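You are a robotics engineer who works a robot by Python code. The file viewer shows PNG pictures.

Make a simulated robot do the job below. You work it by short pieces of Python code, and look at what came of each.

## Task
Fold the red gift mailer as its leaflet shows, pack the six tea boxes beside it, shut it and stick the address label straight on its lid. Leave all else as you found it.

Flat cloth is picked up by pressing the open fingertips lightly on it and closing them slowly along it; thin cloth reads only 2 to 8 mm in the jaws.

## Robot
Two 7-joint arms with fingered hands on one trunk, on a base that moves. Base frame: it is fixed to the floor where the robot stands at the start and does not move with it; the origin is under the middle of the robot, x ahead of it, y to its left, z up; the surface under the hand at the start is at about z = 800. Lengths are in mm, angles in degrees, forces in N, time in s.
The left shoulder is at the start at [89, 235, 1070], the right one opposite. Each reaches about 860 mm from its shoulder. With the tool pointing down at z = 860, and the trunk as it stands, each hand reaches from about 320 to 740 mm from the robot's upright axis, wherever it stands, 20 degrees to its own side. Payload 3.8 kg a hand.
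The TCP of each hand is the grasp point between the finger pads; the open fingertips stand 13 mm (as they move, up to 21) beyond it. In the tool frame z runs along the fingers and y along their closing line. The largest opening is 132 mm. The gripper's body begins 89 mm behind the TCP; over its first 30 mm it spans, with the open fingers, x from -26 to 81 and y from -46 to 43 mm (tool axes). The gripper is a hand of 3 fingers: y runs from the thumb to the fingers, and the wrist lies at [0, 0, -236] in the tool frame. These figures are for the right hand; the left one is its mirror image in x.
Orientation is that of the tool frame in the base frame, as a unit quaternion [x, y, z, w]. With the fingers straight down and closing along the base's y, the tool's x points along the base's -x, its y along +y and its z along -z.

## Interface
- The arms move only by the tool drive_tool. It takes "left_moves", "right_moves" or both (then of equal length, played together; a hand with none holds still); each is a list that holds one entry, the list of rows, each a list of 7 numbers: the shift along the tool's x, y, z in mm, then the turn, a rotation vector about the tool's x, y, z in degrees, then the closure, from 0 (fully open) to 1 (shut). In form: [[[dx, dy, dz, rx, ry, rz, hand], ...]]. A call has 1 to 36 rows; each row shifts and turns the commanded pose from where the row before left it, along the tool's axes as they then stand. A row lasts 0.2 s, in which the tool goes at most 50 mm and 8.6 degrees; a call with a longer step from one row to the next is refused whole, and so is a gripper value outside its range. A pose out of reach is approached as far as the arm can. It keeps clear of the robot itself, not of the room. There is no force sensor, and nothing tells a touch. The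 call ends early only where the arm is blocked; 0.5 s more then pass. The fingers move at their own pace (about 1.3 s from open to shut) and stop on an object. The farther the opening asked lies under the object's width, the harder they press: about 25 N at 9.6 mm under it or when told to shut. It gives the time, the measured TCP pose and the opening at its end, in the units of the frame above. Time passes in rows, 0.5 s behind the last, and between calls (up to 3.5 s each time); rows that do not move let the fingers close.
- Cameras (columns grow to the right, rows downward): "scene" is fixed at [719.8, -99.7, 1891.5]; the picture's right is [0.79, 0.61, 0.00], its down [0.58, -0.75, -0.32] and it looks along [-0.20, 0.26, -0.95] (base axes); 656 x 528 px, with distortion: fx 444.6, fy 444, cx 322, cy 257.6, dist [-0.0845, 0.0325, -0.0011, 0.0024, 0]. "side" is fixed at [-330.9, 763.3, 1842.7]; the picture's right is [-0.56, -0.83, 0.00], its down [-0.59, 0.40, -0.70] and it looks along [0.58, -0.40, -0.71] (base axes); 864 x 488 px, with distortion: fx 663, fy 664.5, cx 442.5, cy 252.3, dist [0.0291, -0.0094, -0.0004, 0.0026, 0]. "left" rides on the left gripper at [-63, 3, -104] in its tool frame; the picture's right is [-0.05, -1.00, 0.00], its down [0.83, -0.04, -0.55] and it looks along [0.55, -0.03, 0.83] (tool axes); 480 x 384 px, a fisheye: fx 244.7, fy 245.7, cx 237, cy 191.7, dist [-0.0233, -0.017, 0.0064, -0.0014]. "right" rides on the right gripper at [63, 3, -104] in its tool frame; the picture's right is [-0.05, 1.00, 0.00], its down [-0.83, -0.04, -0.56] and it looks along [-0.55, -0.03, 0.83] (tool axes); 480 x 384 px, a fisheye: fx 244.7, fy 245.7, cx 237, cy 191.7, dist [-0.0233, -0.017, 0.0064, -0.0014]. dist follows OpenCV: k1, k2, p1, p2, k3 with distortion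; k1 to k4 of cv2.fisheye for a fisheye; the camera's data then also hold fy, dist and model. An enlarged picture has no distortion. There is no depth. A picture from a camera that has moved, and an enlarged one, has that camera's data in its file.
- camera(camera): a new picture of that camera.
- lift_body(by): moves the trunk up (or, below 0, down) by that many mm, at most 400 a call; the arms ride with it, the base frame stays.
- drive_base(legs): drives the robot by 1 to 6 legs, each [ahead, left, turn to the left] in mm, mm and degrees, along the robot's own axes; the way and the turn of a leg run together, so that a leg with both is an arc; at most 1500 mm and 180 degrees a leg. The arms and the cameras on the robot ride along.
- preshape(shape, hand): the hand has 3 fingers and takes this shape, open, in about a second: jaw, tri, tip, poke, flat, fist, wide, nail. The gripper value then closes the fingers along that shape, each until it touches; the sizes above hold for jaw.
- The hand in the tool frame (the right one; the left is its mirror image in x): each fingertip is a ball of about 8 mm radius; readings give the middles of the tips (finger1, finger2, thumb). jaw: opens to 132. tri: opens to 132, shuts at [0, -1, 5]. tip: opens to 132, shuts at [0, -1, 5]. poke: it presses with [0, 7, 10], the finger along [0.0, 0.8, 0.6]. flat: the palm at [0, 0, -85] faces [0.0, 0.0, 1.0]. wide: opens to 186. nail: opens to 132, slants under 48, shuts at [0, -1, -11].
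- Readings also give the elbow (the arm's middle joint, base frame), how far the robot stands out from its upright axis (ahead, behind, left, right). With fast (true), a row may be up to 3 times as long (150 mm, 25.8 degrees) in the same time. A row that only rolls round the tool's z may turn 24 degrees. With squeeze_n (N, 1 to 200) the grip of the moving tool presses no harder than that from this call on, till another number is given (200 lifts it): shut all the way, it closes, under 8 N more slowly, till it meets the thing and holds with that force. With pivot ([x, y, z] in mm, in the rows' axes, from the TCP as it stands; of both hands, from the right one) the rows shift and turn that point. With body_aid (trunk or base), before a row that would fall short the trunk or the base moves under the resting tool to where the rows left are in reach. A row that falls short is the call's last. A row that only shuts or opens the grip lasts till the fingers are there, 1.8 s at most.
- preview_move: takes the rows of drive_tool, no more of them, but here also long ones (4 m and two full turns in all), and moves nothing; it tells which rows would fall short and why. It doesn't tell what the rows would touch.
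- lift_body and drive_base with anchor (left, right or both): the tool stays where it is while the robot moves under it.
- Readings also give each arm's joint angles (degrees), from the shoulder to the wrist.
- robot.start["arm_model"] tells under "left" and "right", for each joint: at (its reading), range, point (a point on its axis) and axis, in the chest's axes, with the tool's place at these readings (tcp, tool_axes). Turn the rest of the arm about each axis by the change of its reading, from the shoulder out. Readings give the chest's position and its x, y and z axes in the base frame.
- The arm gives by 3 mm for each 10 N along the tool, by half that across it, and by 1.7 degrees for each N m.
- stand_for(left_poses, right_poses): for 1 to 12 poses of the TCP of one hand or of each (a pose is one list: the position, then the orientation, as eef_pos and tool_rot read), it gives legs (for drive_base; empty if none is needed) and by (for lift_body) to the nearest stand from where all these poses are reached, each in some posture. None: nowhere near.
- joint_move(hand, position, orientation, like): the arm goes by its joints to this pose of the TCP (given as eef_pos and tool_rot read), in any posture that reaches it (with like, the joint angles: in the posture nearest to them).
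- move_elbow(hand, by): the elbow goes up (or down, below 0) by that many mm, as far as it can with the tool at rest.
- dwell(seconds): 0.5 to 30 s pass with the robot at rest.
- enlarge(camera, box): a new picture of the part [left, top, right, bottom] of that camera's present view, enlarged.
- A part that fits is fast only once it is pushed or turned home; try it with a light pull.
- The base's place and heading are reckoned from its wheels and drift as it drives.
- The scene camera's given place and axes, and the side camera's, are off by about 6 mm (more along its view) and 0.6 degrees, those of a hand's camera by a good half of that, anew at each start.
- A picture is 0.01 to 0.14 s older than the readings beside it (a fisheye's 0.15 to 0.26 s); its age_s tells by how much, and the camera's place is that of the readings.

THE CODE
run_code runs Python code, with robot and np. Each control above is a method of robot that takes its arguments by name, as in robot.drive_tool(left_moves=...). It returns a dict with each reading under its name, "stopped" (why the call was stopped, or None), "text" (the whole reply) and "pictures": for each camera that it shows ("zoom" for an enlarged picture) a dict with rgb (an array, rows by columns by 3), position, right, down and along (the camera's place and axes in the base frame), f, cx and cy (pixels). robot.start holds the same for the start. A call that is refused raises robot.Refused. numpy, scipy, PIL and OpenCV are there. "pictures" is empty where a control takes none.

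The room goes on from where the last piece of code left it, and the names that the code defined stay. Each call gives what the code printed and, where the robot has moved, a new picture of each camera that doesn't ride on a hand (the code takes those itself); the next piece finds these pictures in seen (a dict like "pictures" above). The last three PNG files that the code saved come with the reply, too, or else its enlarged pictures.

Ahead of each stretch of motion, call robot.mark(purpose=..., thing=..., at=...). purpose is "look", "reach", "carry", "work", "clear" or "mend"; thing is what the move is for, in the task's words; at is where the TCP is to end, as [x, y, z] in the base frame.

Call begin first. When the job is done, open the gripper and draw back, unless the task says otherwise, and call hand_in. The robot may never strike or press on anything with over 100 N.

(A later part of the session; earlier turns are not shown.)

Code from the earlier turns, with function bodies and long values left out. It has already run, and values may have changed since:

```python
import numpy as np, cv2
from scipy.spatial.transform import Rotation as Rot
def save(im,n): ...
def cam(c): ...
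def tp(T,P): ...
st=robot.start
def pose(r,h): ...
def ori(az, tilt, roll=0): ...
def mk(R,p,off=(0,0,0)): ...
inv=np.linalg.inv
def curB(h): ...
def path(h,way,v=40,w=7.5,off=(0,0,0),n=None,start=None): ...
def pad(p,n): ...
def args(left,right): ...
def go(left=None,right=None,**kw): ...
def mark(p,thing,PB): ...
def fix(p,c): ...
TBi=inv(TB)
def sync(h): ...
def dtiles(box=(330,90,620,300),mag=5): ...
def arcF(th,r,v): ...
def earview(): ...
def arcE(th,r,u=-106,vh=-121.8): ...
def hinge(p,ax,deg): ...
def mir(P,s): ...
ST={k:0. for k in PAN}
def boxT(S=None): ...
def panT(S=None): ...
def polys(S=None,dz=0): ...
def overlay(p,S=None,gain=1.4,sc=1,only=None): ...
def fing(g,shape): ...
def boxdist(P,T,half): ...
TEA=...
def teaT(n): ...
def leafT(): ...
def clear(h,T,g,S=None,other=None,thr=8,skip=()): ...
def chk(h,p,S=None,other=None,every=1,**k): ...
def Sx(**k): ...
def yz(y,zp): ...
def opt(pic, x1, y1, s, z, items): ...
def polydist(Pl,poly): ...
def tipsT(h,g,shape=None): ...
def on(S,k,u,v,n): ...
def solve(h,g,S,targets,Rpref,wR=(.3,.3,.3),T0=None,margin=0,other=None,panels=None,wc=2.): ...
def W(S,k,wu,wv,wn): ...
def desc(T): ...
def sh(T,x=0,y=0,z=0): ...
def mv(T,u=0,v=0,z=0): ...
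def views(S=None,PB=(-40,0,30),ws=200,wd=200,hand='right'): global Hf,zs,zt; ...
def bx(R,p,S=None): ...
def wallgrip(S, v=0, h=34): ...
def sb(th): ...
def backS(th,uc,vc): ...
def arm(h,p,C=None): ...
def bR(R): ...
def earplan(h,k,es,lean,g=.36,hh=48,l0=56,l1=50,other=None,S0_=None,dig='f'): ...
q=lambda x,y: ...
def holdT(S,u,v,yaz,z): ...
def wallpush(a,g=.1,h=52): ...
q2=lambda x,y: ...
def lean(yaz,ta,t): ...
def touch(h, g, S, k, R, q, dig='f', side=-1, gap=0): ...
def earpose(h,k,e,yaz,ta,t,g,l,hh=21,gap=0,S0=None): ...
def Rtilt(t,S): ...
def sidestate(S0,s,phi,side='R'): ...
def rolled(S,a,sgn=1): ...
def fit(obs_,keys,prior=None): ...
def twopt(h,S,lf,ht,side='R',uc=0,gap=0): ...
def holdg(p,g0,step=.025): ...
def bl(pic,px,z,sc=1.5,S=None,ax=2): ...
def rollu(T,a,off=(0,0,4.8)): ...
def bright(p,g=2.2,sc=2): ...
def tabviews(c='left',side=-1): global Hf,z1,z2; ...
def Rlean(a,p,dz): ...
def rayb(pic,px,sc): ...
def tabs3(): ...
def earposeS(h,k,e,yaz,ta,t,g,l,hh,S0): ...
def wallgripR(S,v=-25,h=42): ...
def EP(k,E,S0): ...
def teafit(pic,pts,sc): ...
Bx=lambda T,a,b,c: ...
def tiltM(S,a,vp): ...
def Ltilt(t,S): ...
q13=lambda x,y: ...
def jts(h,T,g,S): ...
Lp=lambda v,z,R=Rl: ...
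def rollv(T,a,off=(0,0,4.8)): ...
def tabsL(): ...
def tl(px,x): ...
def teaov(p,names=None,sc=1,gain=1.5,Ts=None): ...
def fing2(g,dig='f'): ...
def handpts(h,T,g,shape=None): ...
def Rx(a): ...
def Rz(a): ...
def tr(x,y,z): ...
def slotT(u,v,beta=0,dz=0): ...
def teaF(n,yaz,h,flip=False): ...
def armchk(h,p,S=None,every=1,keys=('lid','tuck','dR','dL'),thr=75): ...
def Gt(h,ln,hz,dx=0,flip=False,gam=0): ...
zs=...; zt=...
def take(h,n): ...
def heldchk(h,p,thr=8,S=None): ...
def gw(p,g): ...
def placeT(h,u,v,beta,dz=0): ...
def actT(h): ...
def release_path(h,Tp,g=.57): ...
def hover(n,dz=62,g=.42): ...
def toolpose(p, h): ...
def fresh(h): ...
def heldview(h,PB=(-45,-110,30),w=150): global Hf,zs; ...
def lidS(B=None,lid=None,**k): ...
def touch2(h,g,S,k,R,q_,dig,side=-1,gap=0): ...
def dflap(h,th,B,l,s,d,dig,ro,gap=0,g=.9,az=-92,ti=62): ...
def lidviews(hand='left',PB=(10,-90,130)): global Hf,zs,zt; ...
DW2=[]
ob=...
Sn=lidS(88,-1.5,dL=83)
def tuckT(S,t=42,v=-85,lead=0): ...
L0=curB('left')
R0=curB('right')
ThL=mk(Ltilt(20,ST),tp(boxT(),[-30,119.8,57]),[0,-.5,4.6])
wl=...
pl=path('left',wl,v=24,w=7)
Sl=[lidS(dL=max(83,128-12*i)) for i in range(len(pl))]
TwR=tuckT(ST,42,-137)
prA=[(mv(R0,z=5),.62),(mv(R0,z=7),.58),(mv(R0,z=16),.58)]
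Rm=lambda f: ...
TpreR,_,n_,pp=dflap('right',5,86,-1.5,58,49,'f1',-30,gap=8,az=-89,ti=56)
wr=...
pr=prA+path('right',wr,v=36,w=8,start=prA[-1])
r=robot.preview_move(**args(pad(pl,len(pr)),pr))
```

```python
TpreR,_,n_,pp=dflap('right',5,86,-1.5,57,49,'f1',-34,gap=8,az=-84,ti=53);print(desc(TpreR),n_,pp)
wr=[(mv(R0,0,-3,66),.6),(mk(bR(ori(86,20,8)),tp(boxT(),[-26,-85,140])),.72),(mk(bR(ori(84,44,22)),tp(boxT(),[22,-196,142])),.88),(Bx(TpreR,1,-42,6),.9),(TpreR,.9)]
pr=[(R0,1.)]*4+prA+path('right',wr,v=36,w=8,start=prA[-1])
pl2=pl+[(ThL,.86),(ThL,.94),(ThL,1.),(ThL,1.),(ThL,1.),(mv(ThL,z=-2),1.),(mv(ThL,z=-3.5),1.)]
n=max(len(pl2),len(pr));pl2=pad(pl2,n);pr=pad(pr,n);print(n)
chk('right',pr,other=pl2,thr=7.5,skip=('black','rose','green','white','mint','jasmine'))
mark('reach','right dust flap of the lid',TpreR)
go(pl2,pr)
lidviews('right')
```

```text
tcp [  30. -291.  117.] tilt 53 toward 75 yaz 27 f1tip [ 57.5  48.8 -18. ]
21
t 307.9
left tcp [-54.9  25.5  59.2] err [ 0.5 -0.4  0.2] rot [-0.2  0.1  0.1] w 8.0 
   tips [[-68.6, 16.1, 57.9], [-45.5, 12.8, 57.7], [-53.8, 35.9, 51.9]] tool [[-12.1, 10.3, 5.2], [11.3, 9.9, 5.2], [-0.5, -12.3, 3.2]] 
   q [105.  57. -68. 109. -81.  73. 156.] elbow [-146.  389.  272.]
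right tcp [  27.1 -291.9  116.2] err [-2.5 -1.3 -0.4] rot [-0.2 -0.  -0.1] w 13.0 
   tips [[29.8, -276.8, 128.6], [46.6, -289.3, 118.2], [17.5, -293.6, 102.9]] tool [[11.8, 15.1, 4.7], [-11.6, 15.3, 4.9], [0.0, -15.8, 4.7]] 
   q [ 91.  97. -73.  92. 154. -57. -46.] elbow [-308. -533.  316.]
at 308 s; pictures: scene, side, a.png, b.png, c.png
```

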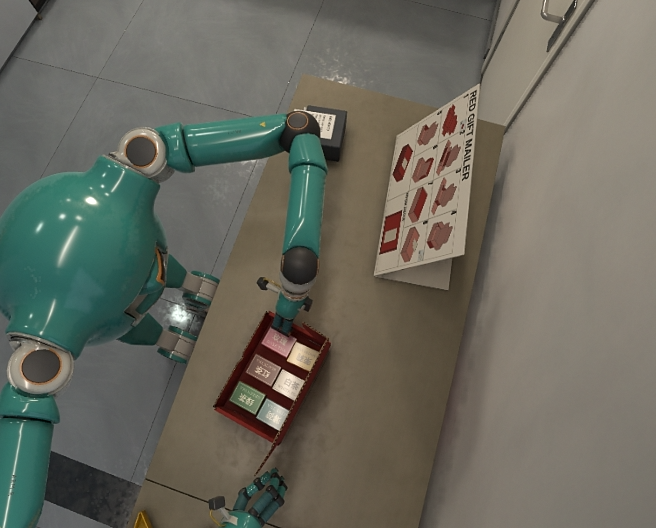

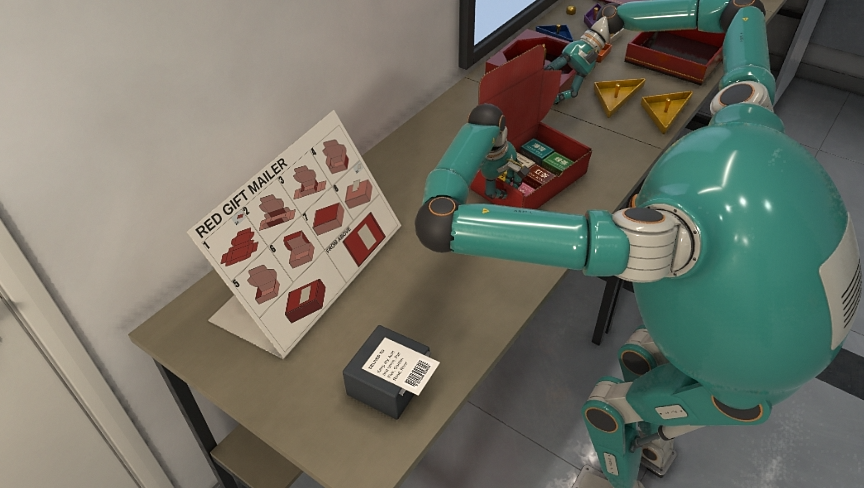

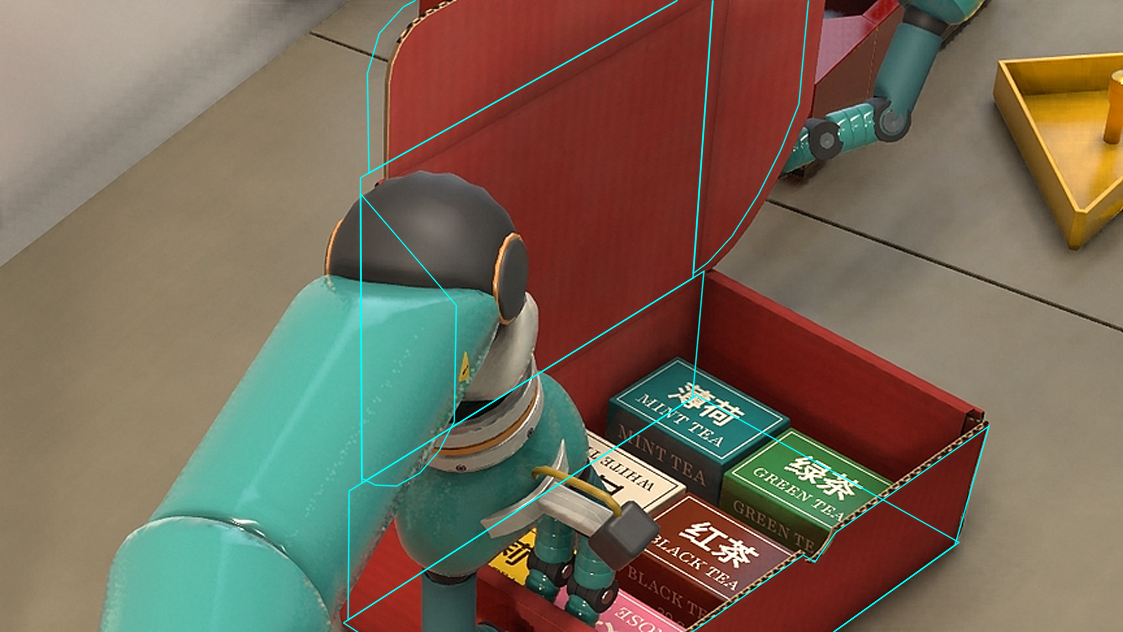

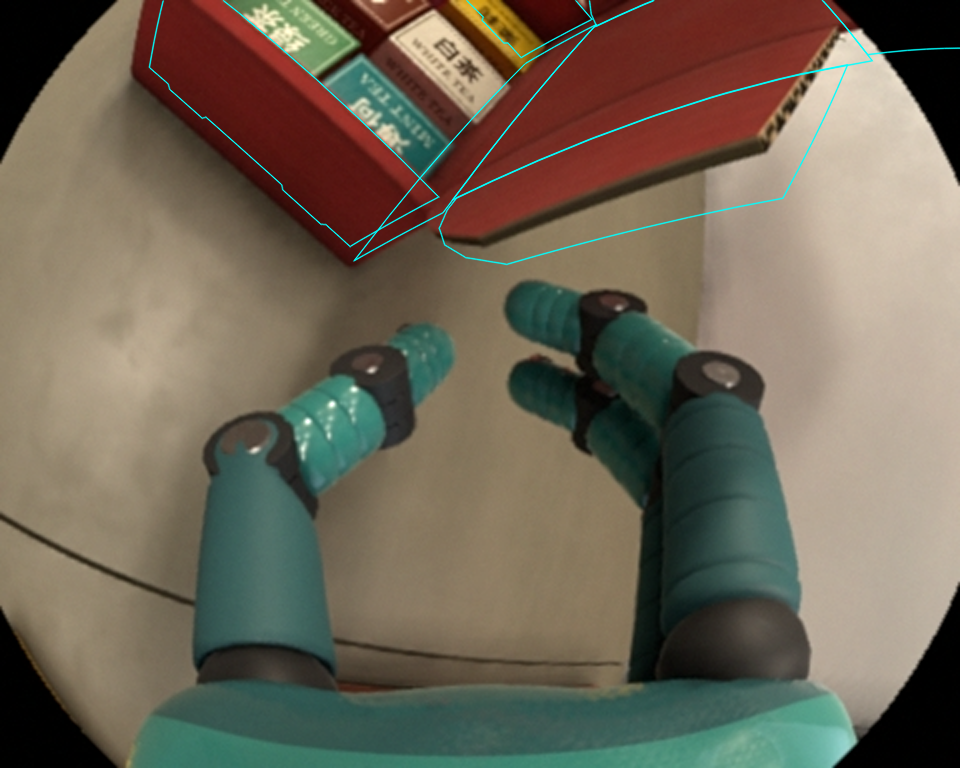

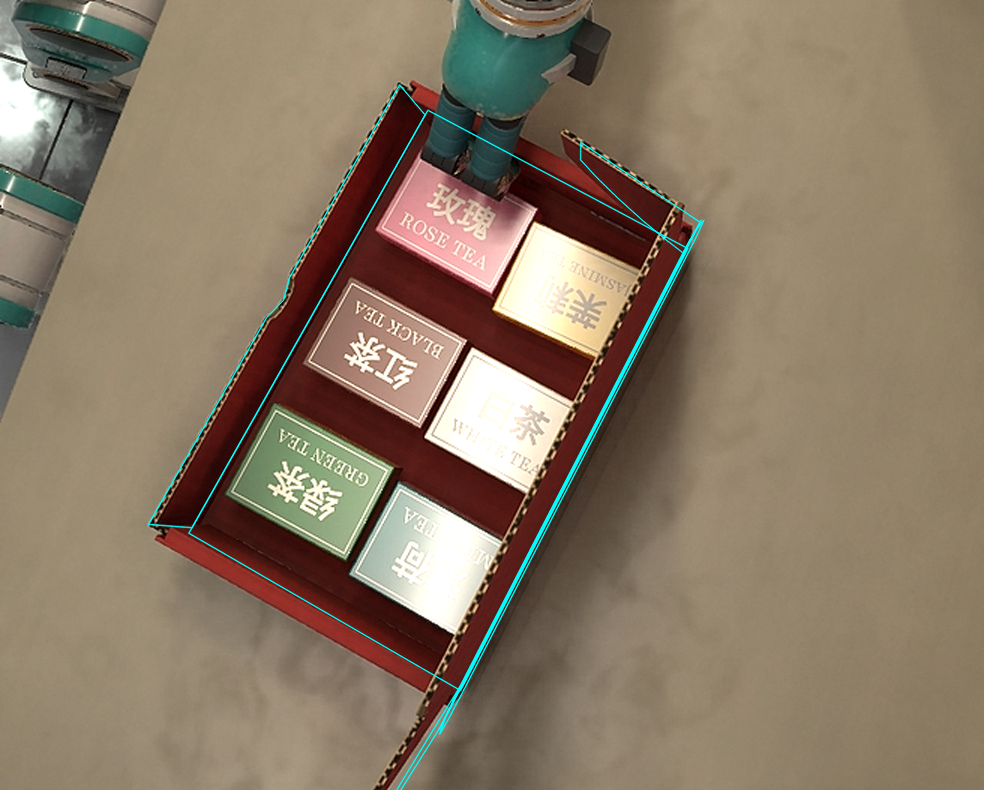

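```python
ST.update(B=90,lid=0,dL=82)
DWR=[]
for th,B,l,s,d,dig,ro,az,ti in [(6,90,0,57,49,'f1',-33,-84,53),(17,90,8,58,49,'f1',-29,-86,55),(45,91,5,58,47,'f1',-20,-89,58),(70,91,0,59,46,'f1',-10,-91,60),(93,90,-1.5,60,30,'f2',-1,-92,61),(107,88.5,-2,60,40,'f2',0,-92,61),(119,87,-2.5,60,46.5,'f2',0,-92,61)]:
    T,S,n_,pp=dflap('right',th,B,l,s,d,dig,ro,az=az,ti=ti);T=mv(T,2,.5,0);DWR.append((T,S))
    print(th,n_,pp.round(),(inv(boxT())@T)[:3,3].round(),{k:v for k,v in clear('right',T,.9,S,thr=14).items() if k[:2]!='dR'})
pr=path('right',[T for T,S in DWR],v=12,w=5);print(len(pr))
A=armchk('right',pr,every=4,thr=0)
r=robot.preview_move(**args(None,pr));print(r['text'][:60])
if 'every row' in r['text']:
    mark('work','right dust flap of the lid',pr[-1][0])
    go([(mv(ThL,z=-5.5),1.)],pr)
    ST.update(dR=122);lidviews('right')
```

```text
6 f1tip [ 56.  49. -10.] [  87. -177.  117.] {}
17 f1tip [ 58.  49. -10.] [  71. -176.  117.] {}
45 f1tip [ 58.  47. -10.] [  54. -166.  115.] {}
70 f1tip [ 60.  46. -10.] [  49. -149.  119.] {}
93 f2tip [ 60.  30. -10.] [  41. -132.  123.] {}
107 f2tip [ 60.  40. -10.] [  35. -122.  124.] {}
119 f2tip [ 60.  47. -10.] [  34. -110.  126.] {}
13
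0 [ 91  98 -73  93 154 -56 -46] elb [-311 -533  320] wr [ -25 -471  260] 0.0 {}
4 [ 86 101 -72 100 161 -55 -65] elb [-332 -540  325] wr [ -52 -470  244] 0.0 {}
8 [ 84  99 -69 101 163 -55 -84] elb [-323 -539  317] wr [ -49 -450  238] 0.0 {}
12 [ 85  98 -68 106 161 -50 -86] elb [-318 -537  315] wr [ -54 -417  241] 0.0 {}
every row is in reach
right fingertips at the last pose, as 
t 310.9
left tcp [-55.3  27.2  57.7] err [0.1 1.3 0.7] rot [ 0.1  0.3 -0.3] w 8.7 
   tips [[-68.5, 20.5, 56.8], [-46.0, 10.3, 56.5], [-54.1, 37.6, 50.5]] tool [[-12.0, 7.9, 3.9], [11.9, 13.9, 6.3], [-0.5, -12.3, 3.2]] 
   q [106.  57. -68. 109. -81.  74. 155.] elbow [-145.  387.  268.]
right tcp [ -30.3 -214.6  125.6] err [-1.9 -2.5 -1.3] rot [ 0.  -0.1  0.4] w 13.0 
   tips [[-40.5, -199.4, 137.8], [-17.5, -204.4, 136.6], [-30.7, -218.1, 109.5]] tool [[11.9, 17.5, 6.3], [-11.6, 15.3, 4.9], [0.0, -15.8, 4.7]] 
   q [ 89.  99. -72. 107. 162. -50. -87.] elbow [-315. -536.  319.]
at 311 s; pictures: scene, side, a.png, b.png, c.png
```

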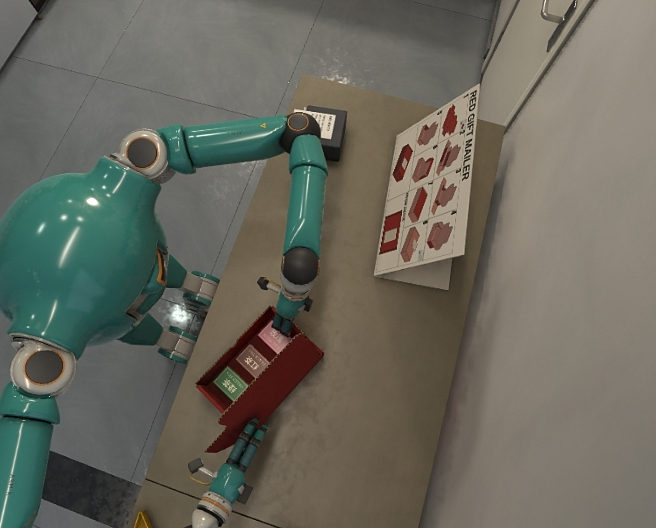

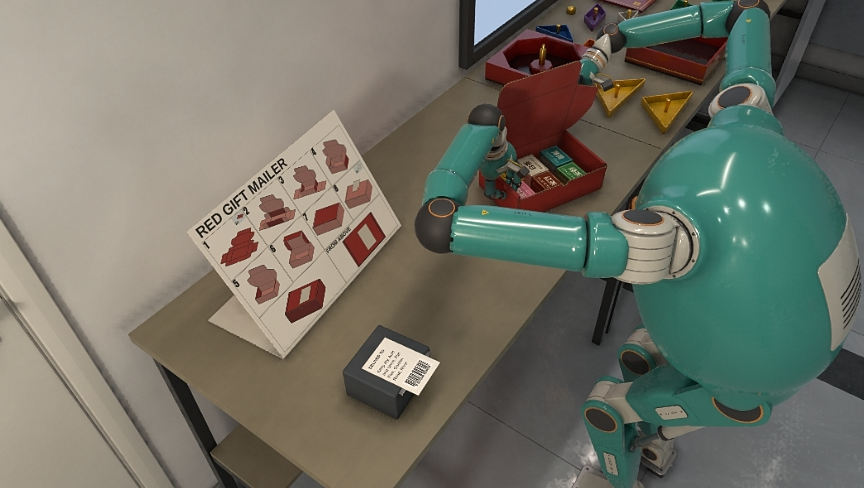

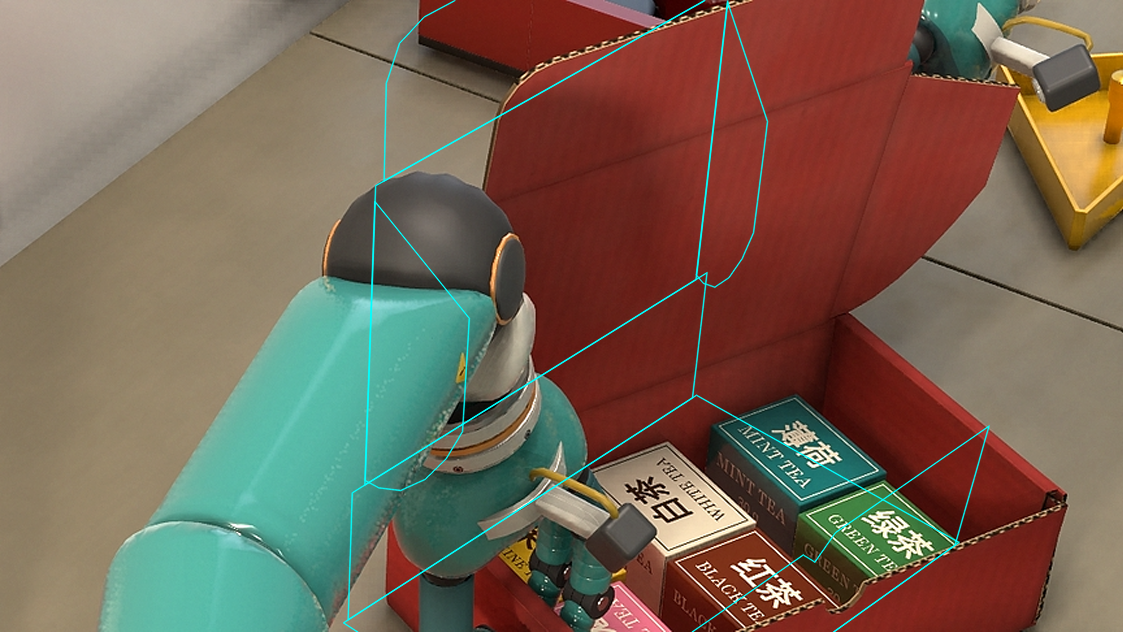

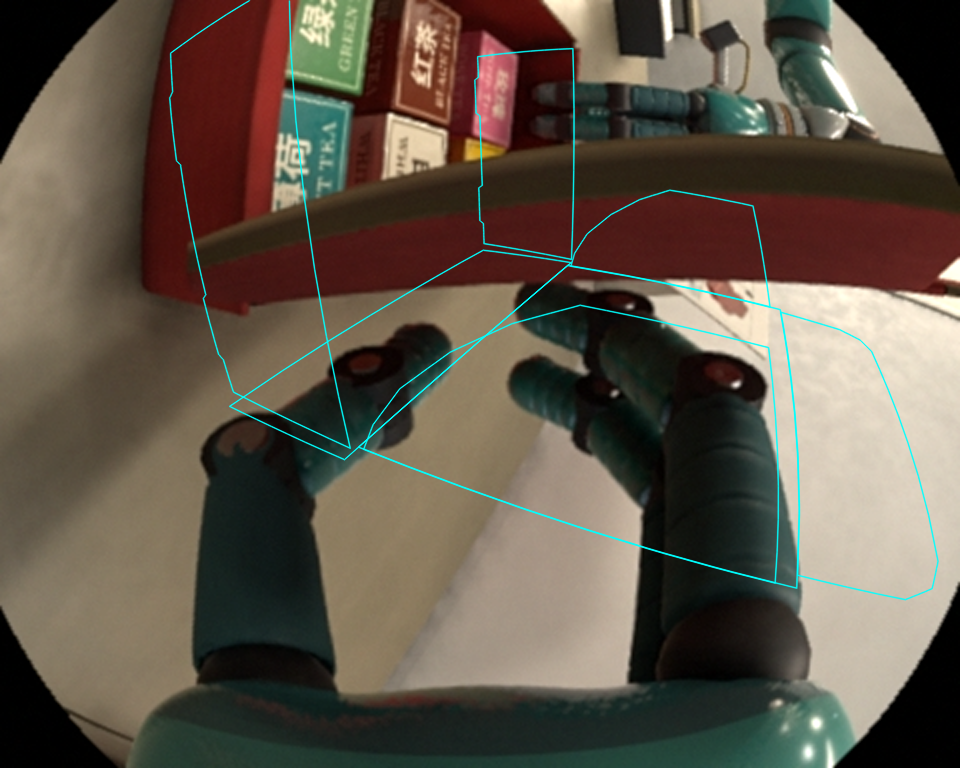

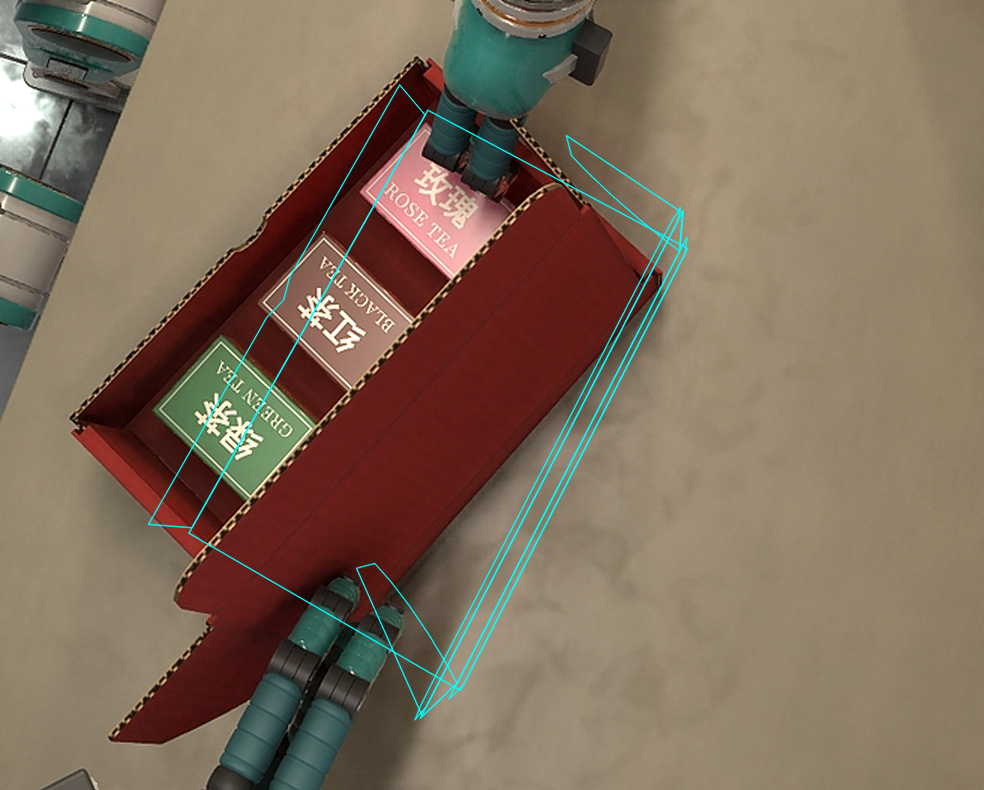

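```python
Sprev=dict(ST);TEAB={n:inv(boxT())@teaT(n) for n in TEA}
ST.update(yaw=-25,u=-75,v=-85,lid=14,dR=8)
ob=[(zt,'F',(-151.7,120.2),q(417,60)),(zt,'F',(-151.7,-120.2),q(72,418)),(zt,'B',(152.5,120.2),q(660,272)),(zt,'lid',(306.6,112.2),q(585,205)),(zt,'lid',(306.6,-112.2),q(210,620)),(zt,'dR',(277,-175.5),q(110,738)),
(zs,'F',(-151.7,-120.2),q13(1063,507)),(zs,'B',(152.5,-120.2),q13(841,313)),(zs,'lid',(306.6,-112.2),q13(910,62)),(zs,'dR',(277,-175.5),q13(1019,88))]
fit(ob,['u','v','yaw','F','B','lid','dR'])
def updtea():
    for n,T in TEAB.items():
        W=boxT()@T;TEA[n]=[W[0,3],W[1,3],np.degrees(np.arctan2(W[1,0],W[0,0])),2.3]
updtea()
save(overlay(zt,ST,sc=1.5,only=['lid','tuck','dL','dR','B','F','floor']),'c')
Hl=fix(cam('left'),'left');save(overlay(Hl,ST,sc=2,gain=1.7,only=['lid','dL','IL','floor']),'b')
print(clear('left',TBi@pose(st,'left'),.95,thr=12));print(clear('right',TBi@pose(st,'right'),.9,thr=12))
print((inv(boxT())@TBi@pose(st,'left'))[:3,3].round(),(inv(boxT())@TBi@pose(st,'right'))[:3,3].round())
```

```text
{'u': -76.9, 'v': -94.0, 'yaw': -23.5, 'F': 86.2, 'B': 90.4, 'lid': 11.2, 'dR': 6.7} res [ 0.3 -1.2  0.2  0.4 -3.   2.   1.1 -0.2 -1.3  1.   0.1 -0.4 -0.1 -0.2 -1.6  1.  -0.3  1.4 -1.5  0.5]
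{'eFL:f1tip': 7.8, 'eFL:f1d': 9.5, 'eFL:f2tip': 1.9, 'eFL:f2d': 3.7, 'eFL:thtip': -0.3, 'eFL:thd': 3.2, 'eFL:thm': 11.9, 'SL:f1tip': 10.8, 'SL:f2tip': 4.9, 'SL:f2d': 6.6, 'SL:f2m': 11.1, 'SL:thtip': -3.3, 'SL:thd': 0.2, 'SL:thm': 8.9, 'TL:f1d': 9.2, 'TL:f1m': 10.4, 'TL:f2tip': 11.1, 'TL:f2d': 3.8, 'TL:f2m': 4.7, 'IL:f1tip': 2.6, 'IL:f1d': 4.3, 'IL:f1m': 8.9, 'IL:f2tip': -3.3, 'IL:f2d': -1.6, 'IL:f2m': 3.4, 'IL:thtip': 4.9, 'IL:thd': 8.4, 'dL:f2p': 4.7, 'dL:palm': 5.6}
{'lid:f1tip': -0.9, 'lid:f1d': 0.7, 'lid:f1m': 3.6, 'lid:thtip': 9.6, 'lid:thd': 10.9, 'dR:f1m': 12.0, 'dR:cam': 10.4}
[-29. 120.  57.] [ 91. -92. 125.]
at 311 s; pictures: c.png, b.png
```

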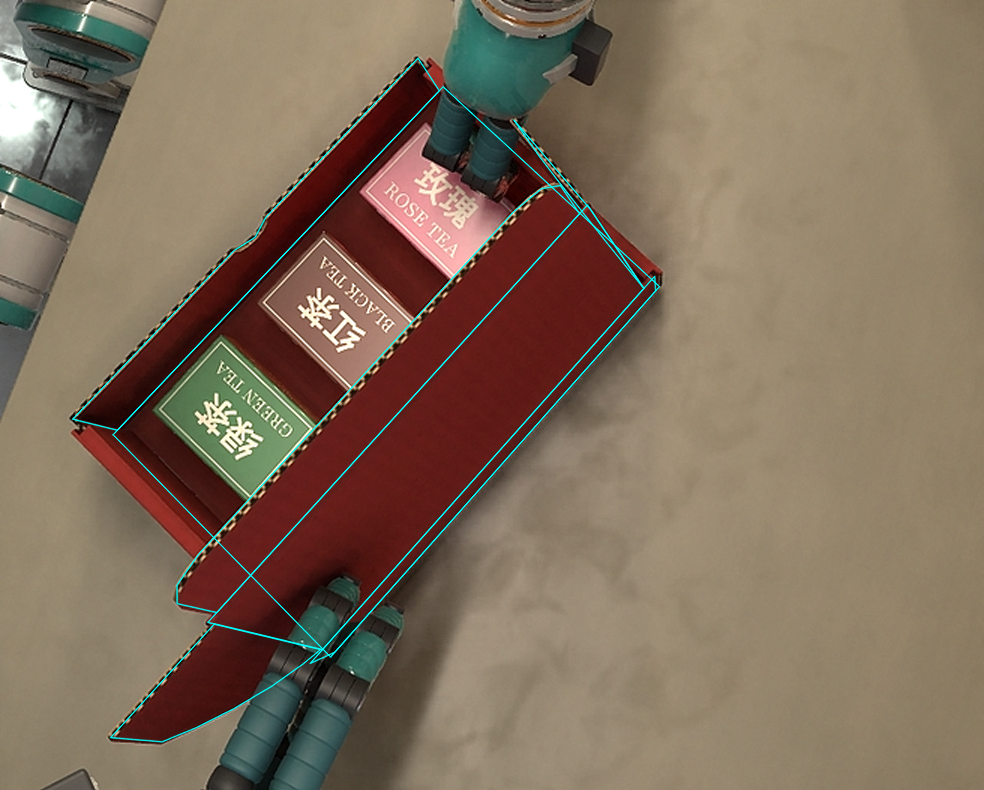

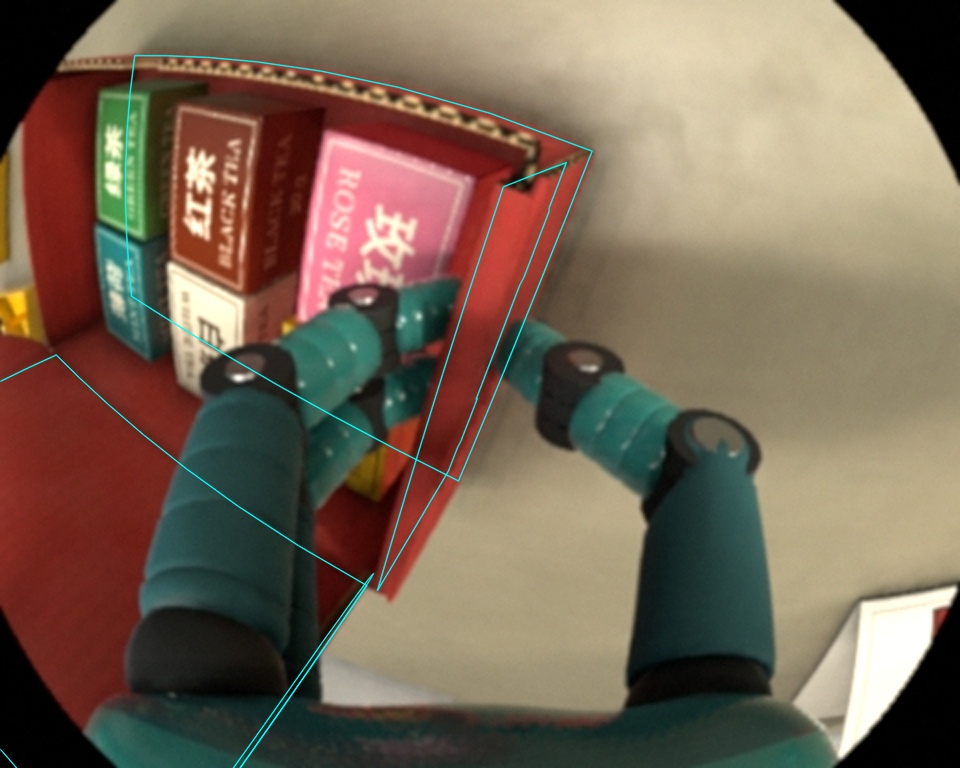

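```python
Snow=dict(ST);ST.update(lid=1.5,B=90.3,dR=5)
L0=curB('left');R0=curB('right')
TpreR,_,n_,pp=dflap('right',5,90,0,58,49,'f1',-32,gap=6,az=-88,ti=55);print(desc(TpreR),n_,pp)
pr=path('right',[Bx(R0,14,-18,-1),Bx(TpreR,2,8,2),TpreR],v=14,w=6)
TtL=mk(Ltilt(16,ST),tp(boxT(),[-31,2,35+8.5]),[0,0,3.5])
plA=[(L0,1.),(mv(L0,z=4),.92),(mv(L0,z=5.5),.84),(mv(L0,z=5.5),.78)]
wl=[(Bx(L0,-2,2,30),.78),(mk(Ltilt(19,ST),tp(boxT(),[-36,100,112])),.84),(Bx(TtL,-2,22,45),1.),(Bx(TtL,0,2,12),1.),(TtL,1.)]
pl=plA+path('left',wl,v=22,w=6,start=plA[-1])+[(mv(TtL,z=-3.5),1.),(mv(TtL,z=-6.5),1.)]
print(len(pl),len(pr))
Sl=[lidS(lid=max(1.5,11-3*i)) for i in range(len(pl))]
chk('left',pl,Sl,other=pr,thr=7,skip=('eFL',));chk('right',pr,Sl,thr=5)
```

```text
tcp [ -62. -294.  119.] tilt 55 toward 64 yaz 17 f1tip [ 57.5  48.8 -16. ]
17 12
0 {'SL:f2tip': 3.1, 'SL:f2d': 4.9, 'SL:thtip': -7.6, 'SL:thd': -4.0, 'SL:thm': 5.0, 'TL:f2d': 2.6, 'TL:f2m': 2.8, 'IL:f1tip': 0.9, 'IL:f1d': 2.7, 'IL:f1m': 7.0, 'IL:f2tip': -5.1, 'IL:f2d': -3.3, 'IL:f2m': 1.2, 'IL:thtip': 0.6, 'IL:thd': 4.2, 'dL:f2p': 5.4, 'dL:palm': 5.8}
1 {'SL:thtip': -2.8, 'SL:thd': 0.7, 'TL:f2d': 5.4, 'IL:f1tip': 5.7, 'IL:f2tip': -0.3, 'IL:f2d': 1.4, 'IL:thtip': 5.4}
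2 {'SL:thtip': 2.1, 'SL:thd': 5.3, 'IL:f2tip': 4.5, 'IL:f2d': 6.1}
3 {'SL:thtip': 5.7}
4 {'IL:f2tip': 6.7}
13 {'black:thtip': 4.9}
14 {'black:f1tip': 1.3, 'black:f1d': 6.8, 'black:f2tip': 1.3, 'black:f2d': 6.8, 'black:thtip': -2.7, 'black:thd': 1.0}
15 {'black:f1tip': -2.2, 'black:f1d': 3.3, 'black:f2tip': -2.2, 'black:f2d': 3.3, 'black:thtip': -6.2, 'black:thd': -2.5, 'black:thm': 6.8}
16 {'black:f1tip': -5.2, 'black:f1d': 0.3, 'black:f2tip': -5.2, 'black:f2d': 0.3, 'black:thtip': -9.2, 'black:thd': -5.5, 'black:thm': 3.8}
0 {'lid:f1tip': 3.8}
at 311 s; pictures: none, as the robot has not moved
```

```python
mark('mend','hold on the mailer for its right dust flap',TtL)
go(pl,pr)
lidviews('right',PB=(-20,-110,130))
```

```text
t 315.1
left tcp [-103.8  -78.7   48.1] err [0.3 0.2 6.7] rot [-0.3  0.  -0.1] w 0.0 
   tips [[-117.1, -79.5, 45.1], [-95.5, -87.7, 44.9], [-103.3, -76.8, 45.6]] tool [[-11.9, 5.0, 4.6], [11.2, 3.8, 4.5], [-0.3, -2.5, 1.9]] 
   q [111.  38. -72. 103. -84.  77. 155.] elbow [-108.  280.  268.]
right tcp [ -64.6 -294.6  119. ] err [-2.4 -0.6  0.1] rot [-0.1 -0.3  0.3] w 13.0 
   tips [[-59.9, -279.8, 130.9], [-45.0, -295.1, 121.9], [-73.7, -294.6, 105.3]] tool [[11.5, 14.7, 5.8], [-11.6, 15.3, 4.9], [0.0, -15.8, 4.7]] 
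   q [-10.  95.  32. 114. 140. -46. -31.] elbow [-432. -565.  291.]
at 315 s; pictures: scene, side, a.png, b.png, c.png
```

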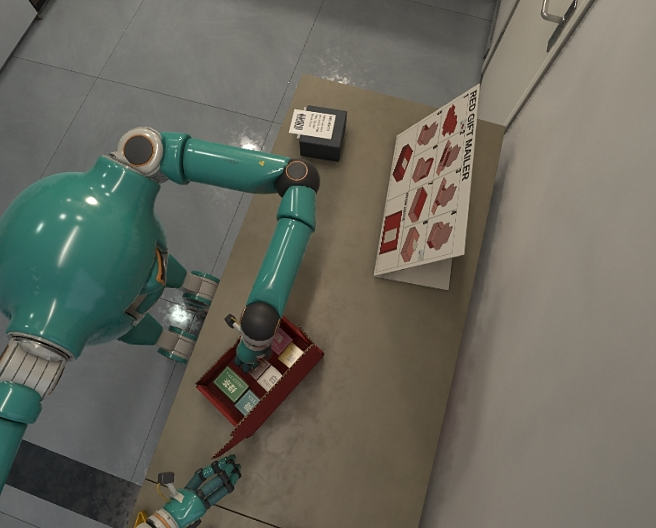

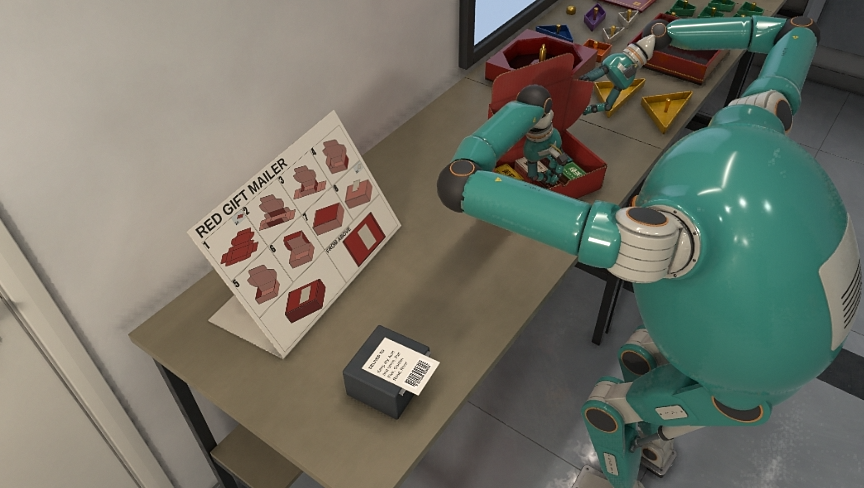

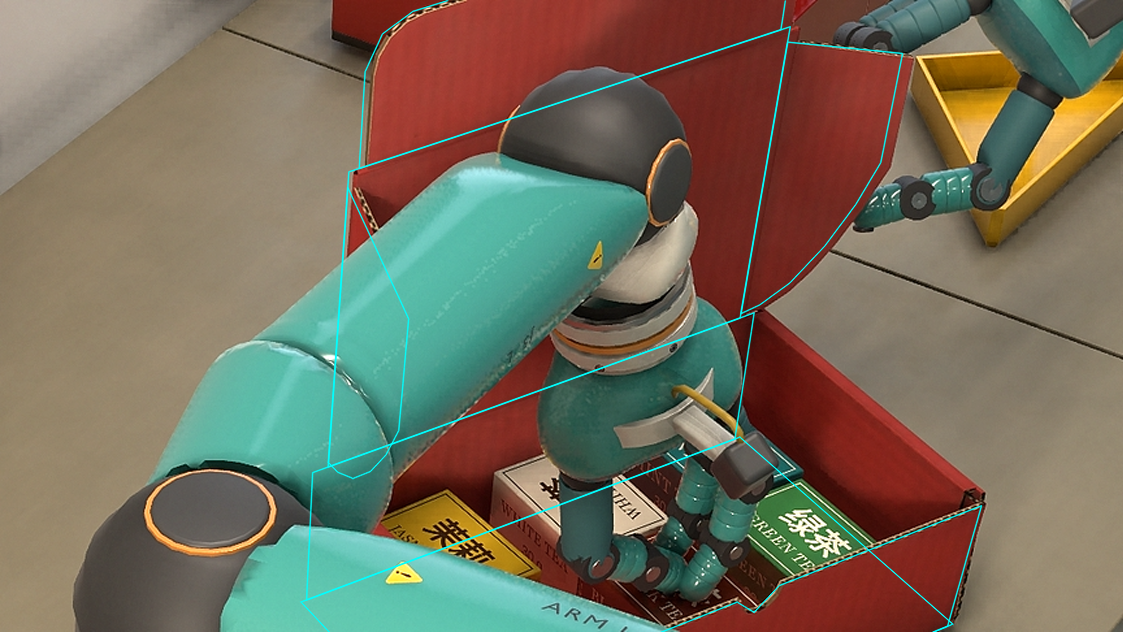

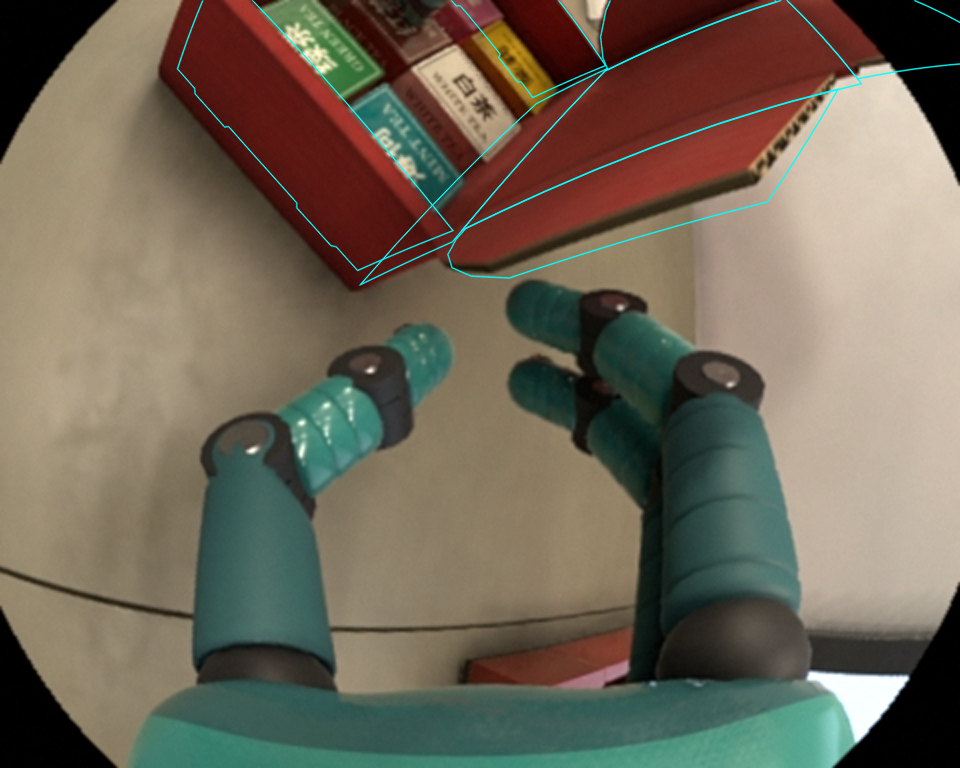

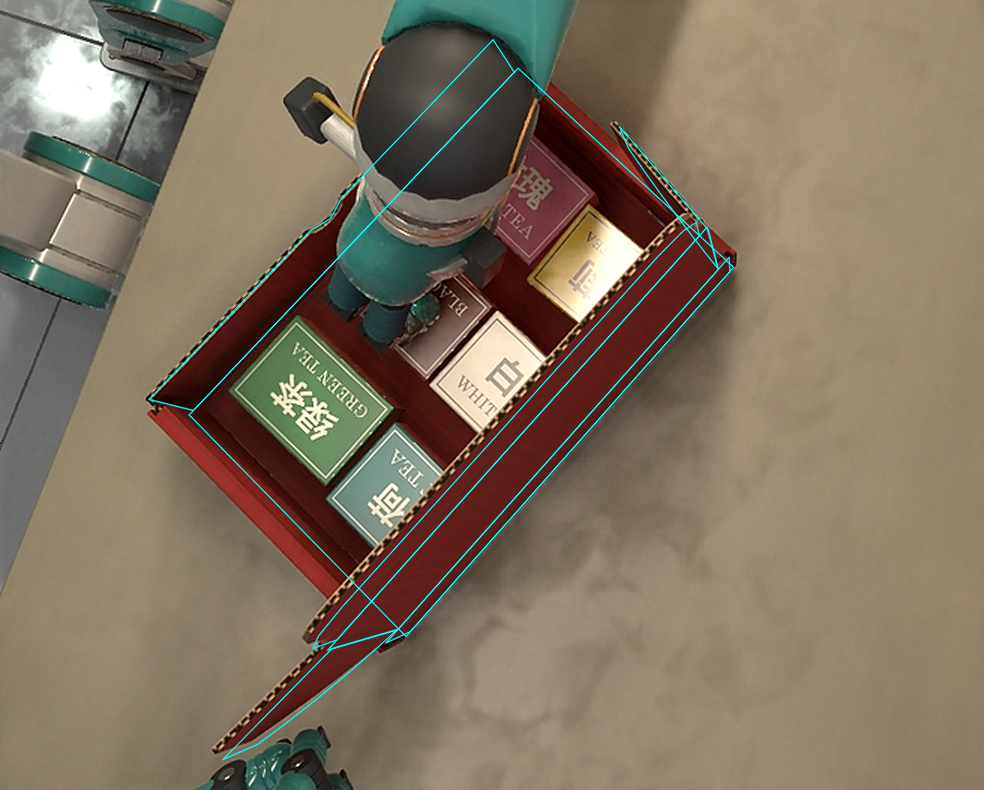

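```python
ST.update(lid=2.3,dR=7)
DWR=[]
for th,B,l,s,d,dig,ro,az,ti in [(8,90,2.5,58,49,'f1',-32,-88,55),(19,90,9,58,49,'f1',-28,-89,56),(45,90.5,7,58,47,'f1',-20,-91,58),(68,90.5,3,59,46,'f1',-10,-92,60),(93,90,0.5,60,30,'f2',-1,-92,61),(107,89,-.5,60,40,'f2',0,-92,61),(119,88,-1.5,60,46.5,'f2',0,-92,61)]:
    T,S,n_,pp=dflap('right',th,B,l,s,d,dig,ro,az=az,ti=ti);T=mv(T,2,.7,0);DWR.append((T,S))
    print(th,n_,pp.round(),(inv(boxT())@T)[:3,3].round(),{k:v for k,v in clear('right',T,.9,S,thr=14).items() if k[:2]!='dR'})
prall=path('right',[T for T,S in DWR],v=12,w=5)
r=robot.preview_move(**args(None,prall));print(r['text'][:60])
A=armchk('right',prall,every=4,thr=0)
pr=path('right',[T for T,S in DWR[:4]],v=12,w=5);print(len(pr))
if 'every row' in r['text']:
    mark('work','right dust flap of the lid',pr[-1][0])
    go(None,pr)
    ST.update(DWR[3][1]);lidviews('right',PB=(-20,-110,130))
```

```text
8 f1tip [ 58.  49. -10.] [  84. -176.  118.] {}
19 f1tip [ 58.  49. -10.] [  69. -175.  116.] {}
45 f1tip [ 58.  47. -10.] [  54. -165.  114.] {}
68 f1tip [ 60.  46. -10.] [  48. -150.  117.] {}
93 f2tip [ 60.  30. -10.] [  38. -131.  122.] {}
107 f2tip [ 60.  40. -10.] [  31. -121.  123.] {}
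119 f2tip [ 60.  47. -10.] [  30. -109.  125.] {}
every row is in reach
right fingertips at the last pose, as 
0 [-11  95  33 115 140 -46 -30] elb [-430 -564  290] wr [-150 -465  254] 0.0 {}
4 [ -8  90  30 121 137 -46 -43] elb [-444 -567  262] wr [-170 -450  239] 0.0 {}
8 [  0  89  24 125 134 -42 -56] elb [-432 -566  250] wr [-170 -422  237] 0.0 {}
11 [  4  93  19 127 134 -36 -54] elb [-416 -564  266] wr [-168 -398  240] 0.0 {}
8
t 317.2
left tcp [-103.8  -79.    48.1] err [ 0.3 -0.1  6.7] rot [-0.5 -0.  -0.1] w 0.0 
   tips [[-117.1, -79.8, 45.1], [-95.5, -88.0, 44.9], [-103.3, -77.2, 45.6]] tool [[-11.9, 5.0, 4.6], [11.2, 3.8, 4.5], [-0.3, -2.5, 1.9]] 
   q [111.  38. -72. 103. -84.  77. 155.] elbow [-110.  279.  266.]
right tcp [ -95.8 -252.   118.2] err [-3.1 -1.3  0.2] rot [-0.1 -0.1 -0.2] w 12.9 
   tips [[-100.0, -237.2, 128.6], [-78.8, -247.1, 127.1], [-99.7, -254.4, 102.4]] tool [[11.8, 13.3, 5.3], [-11.6, 15.3, 4.9], [0.0, -15.8, 4.7]] 
   q [ -4.  88.  27. 122. 135. -45. -50.] elbow [-444. -567.  251.]
at 317 s; pictures: scene, side, a.png, b.png, c.png
```

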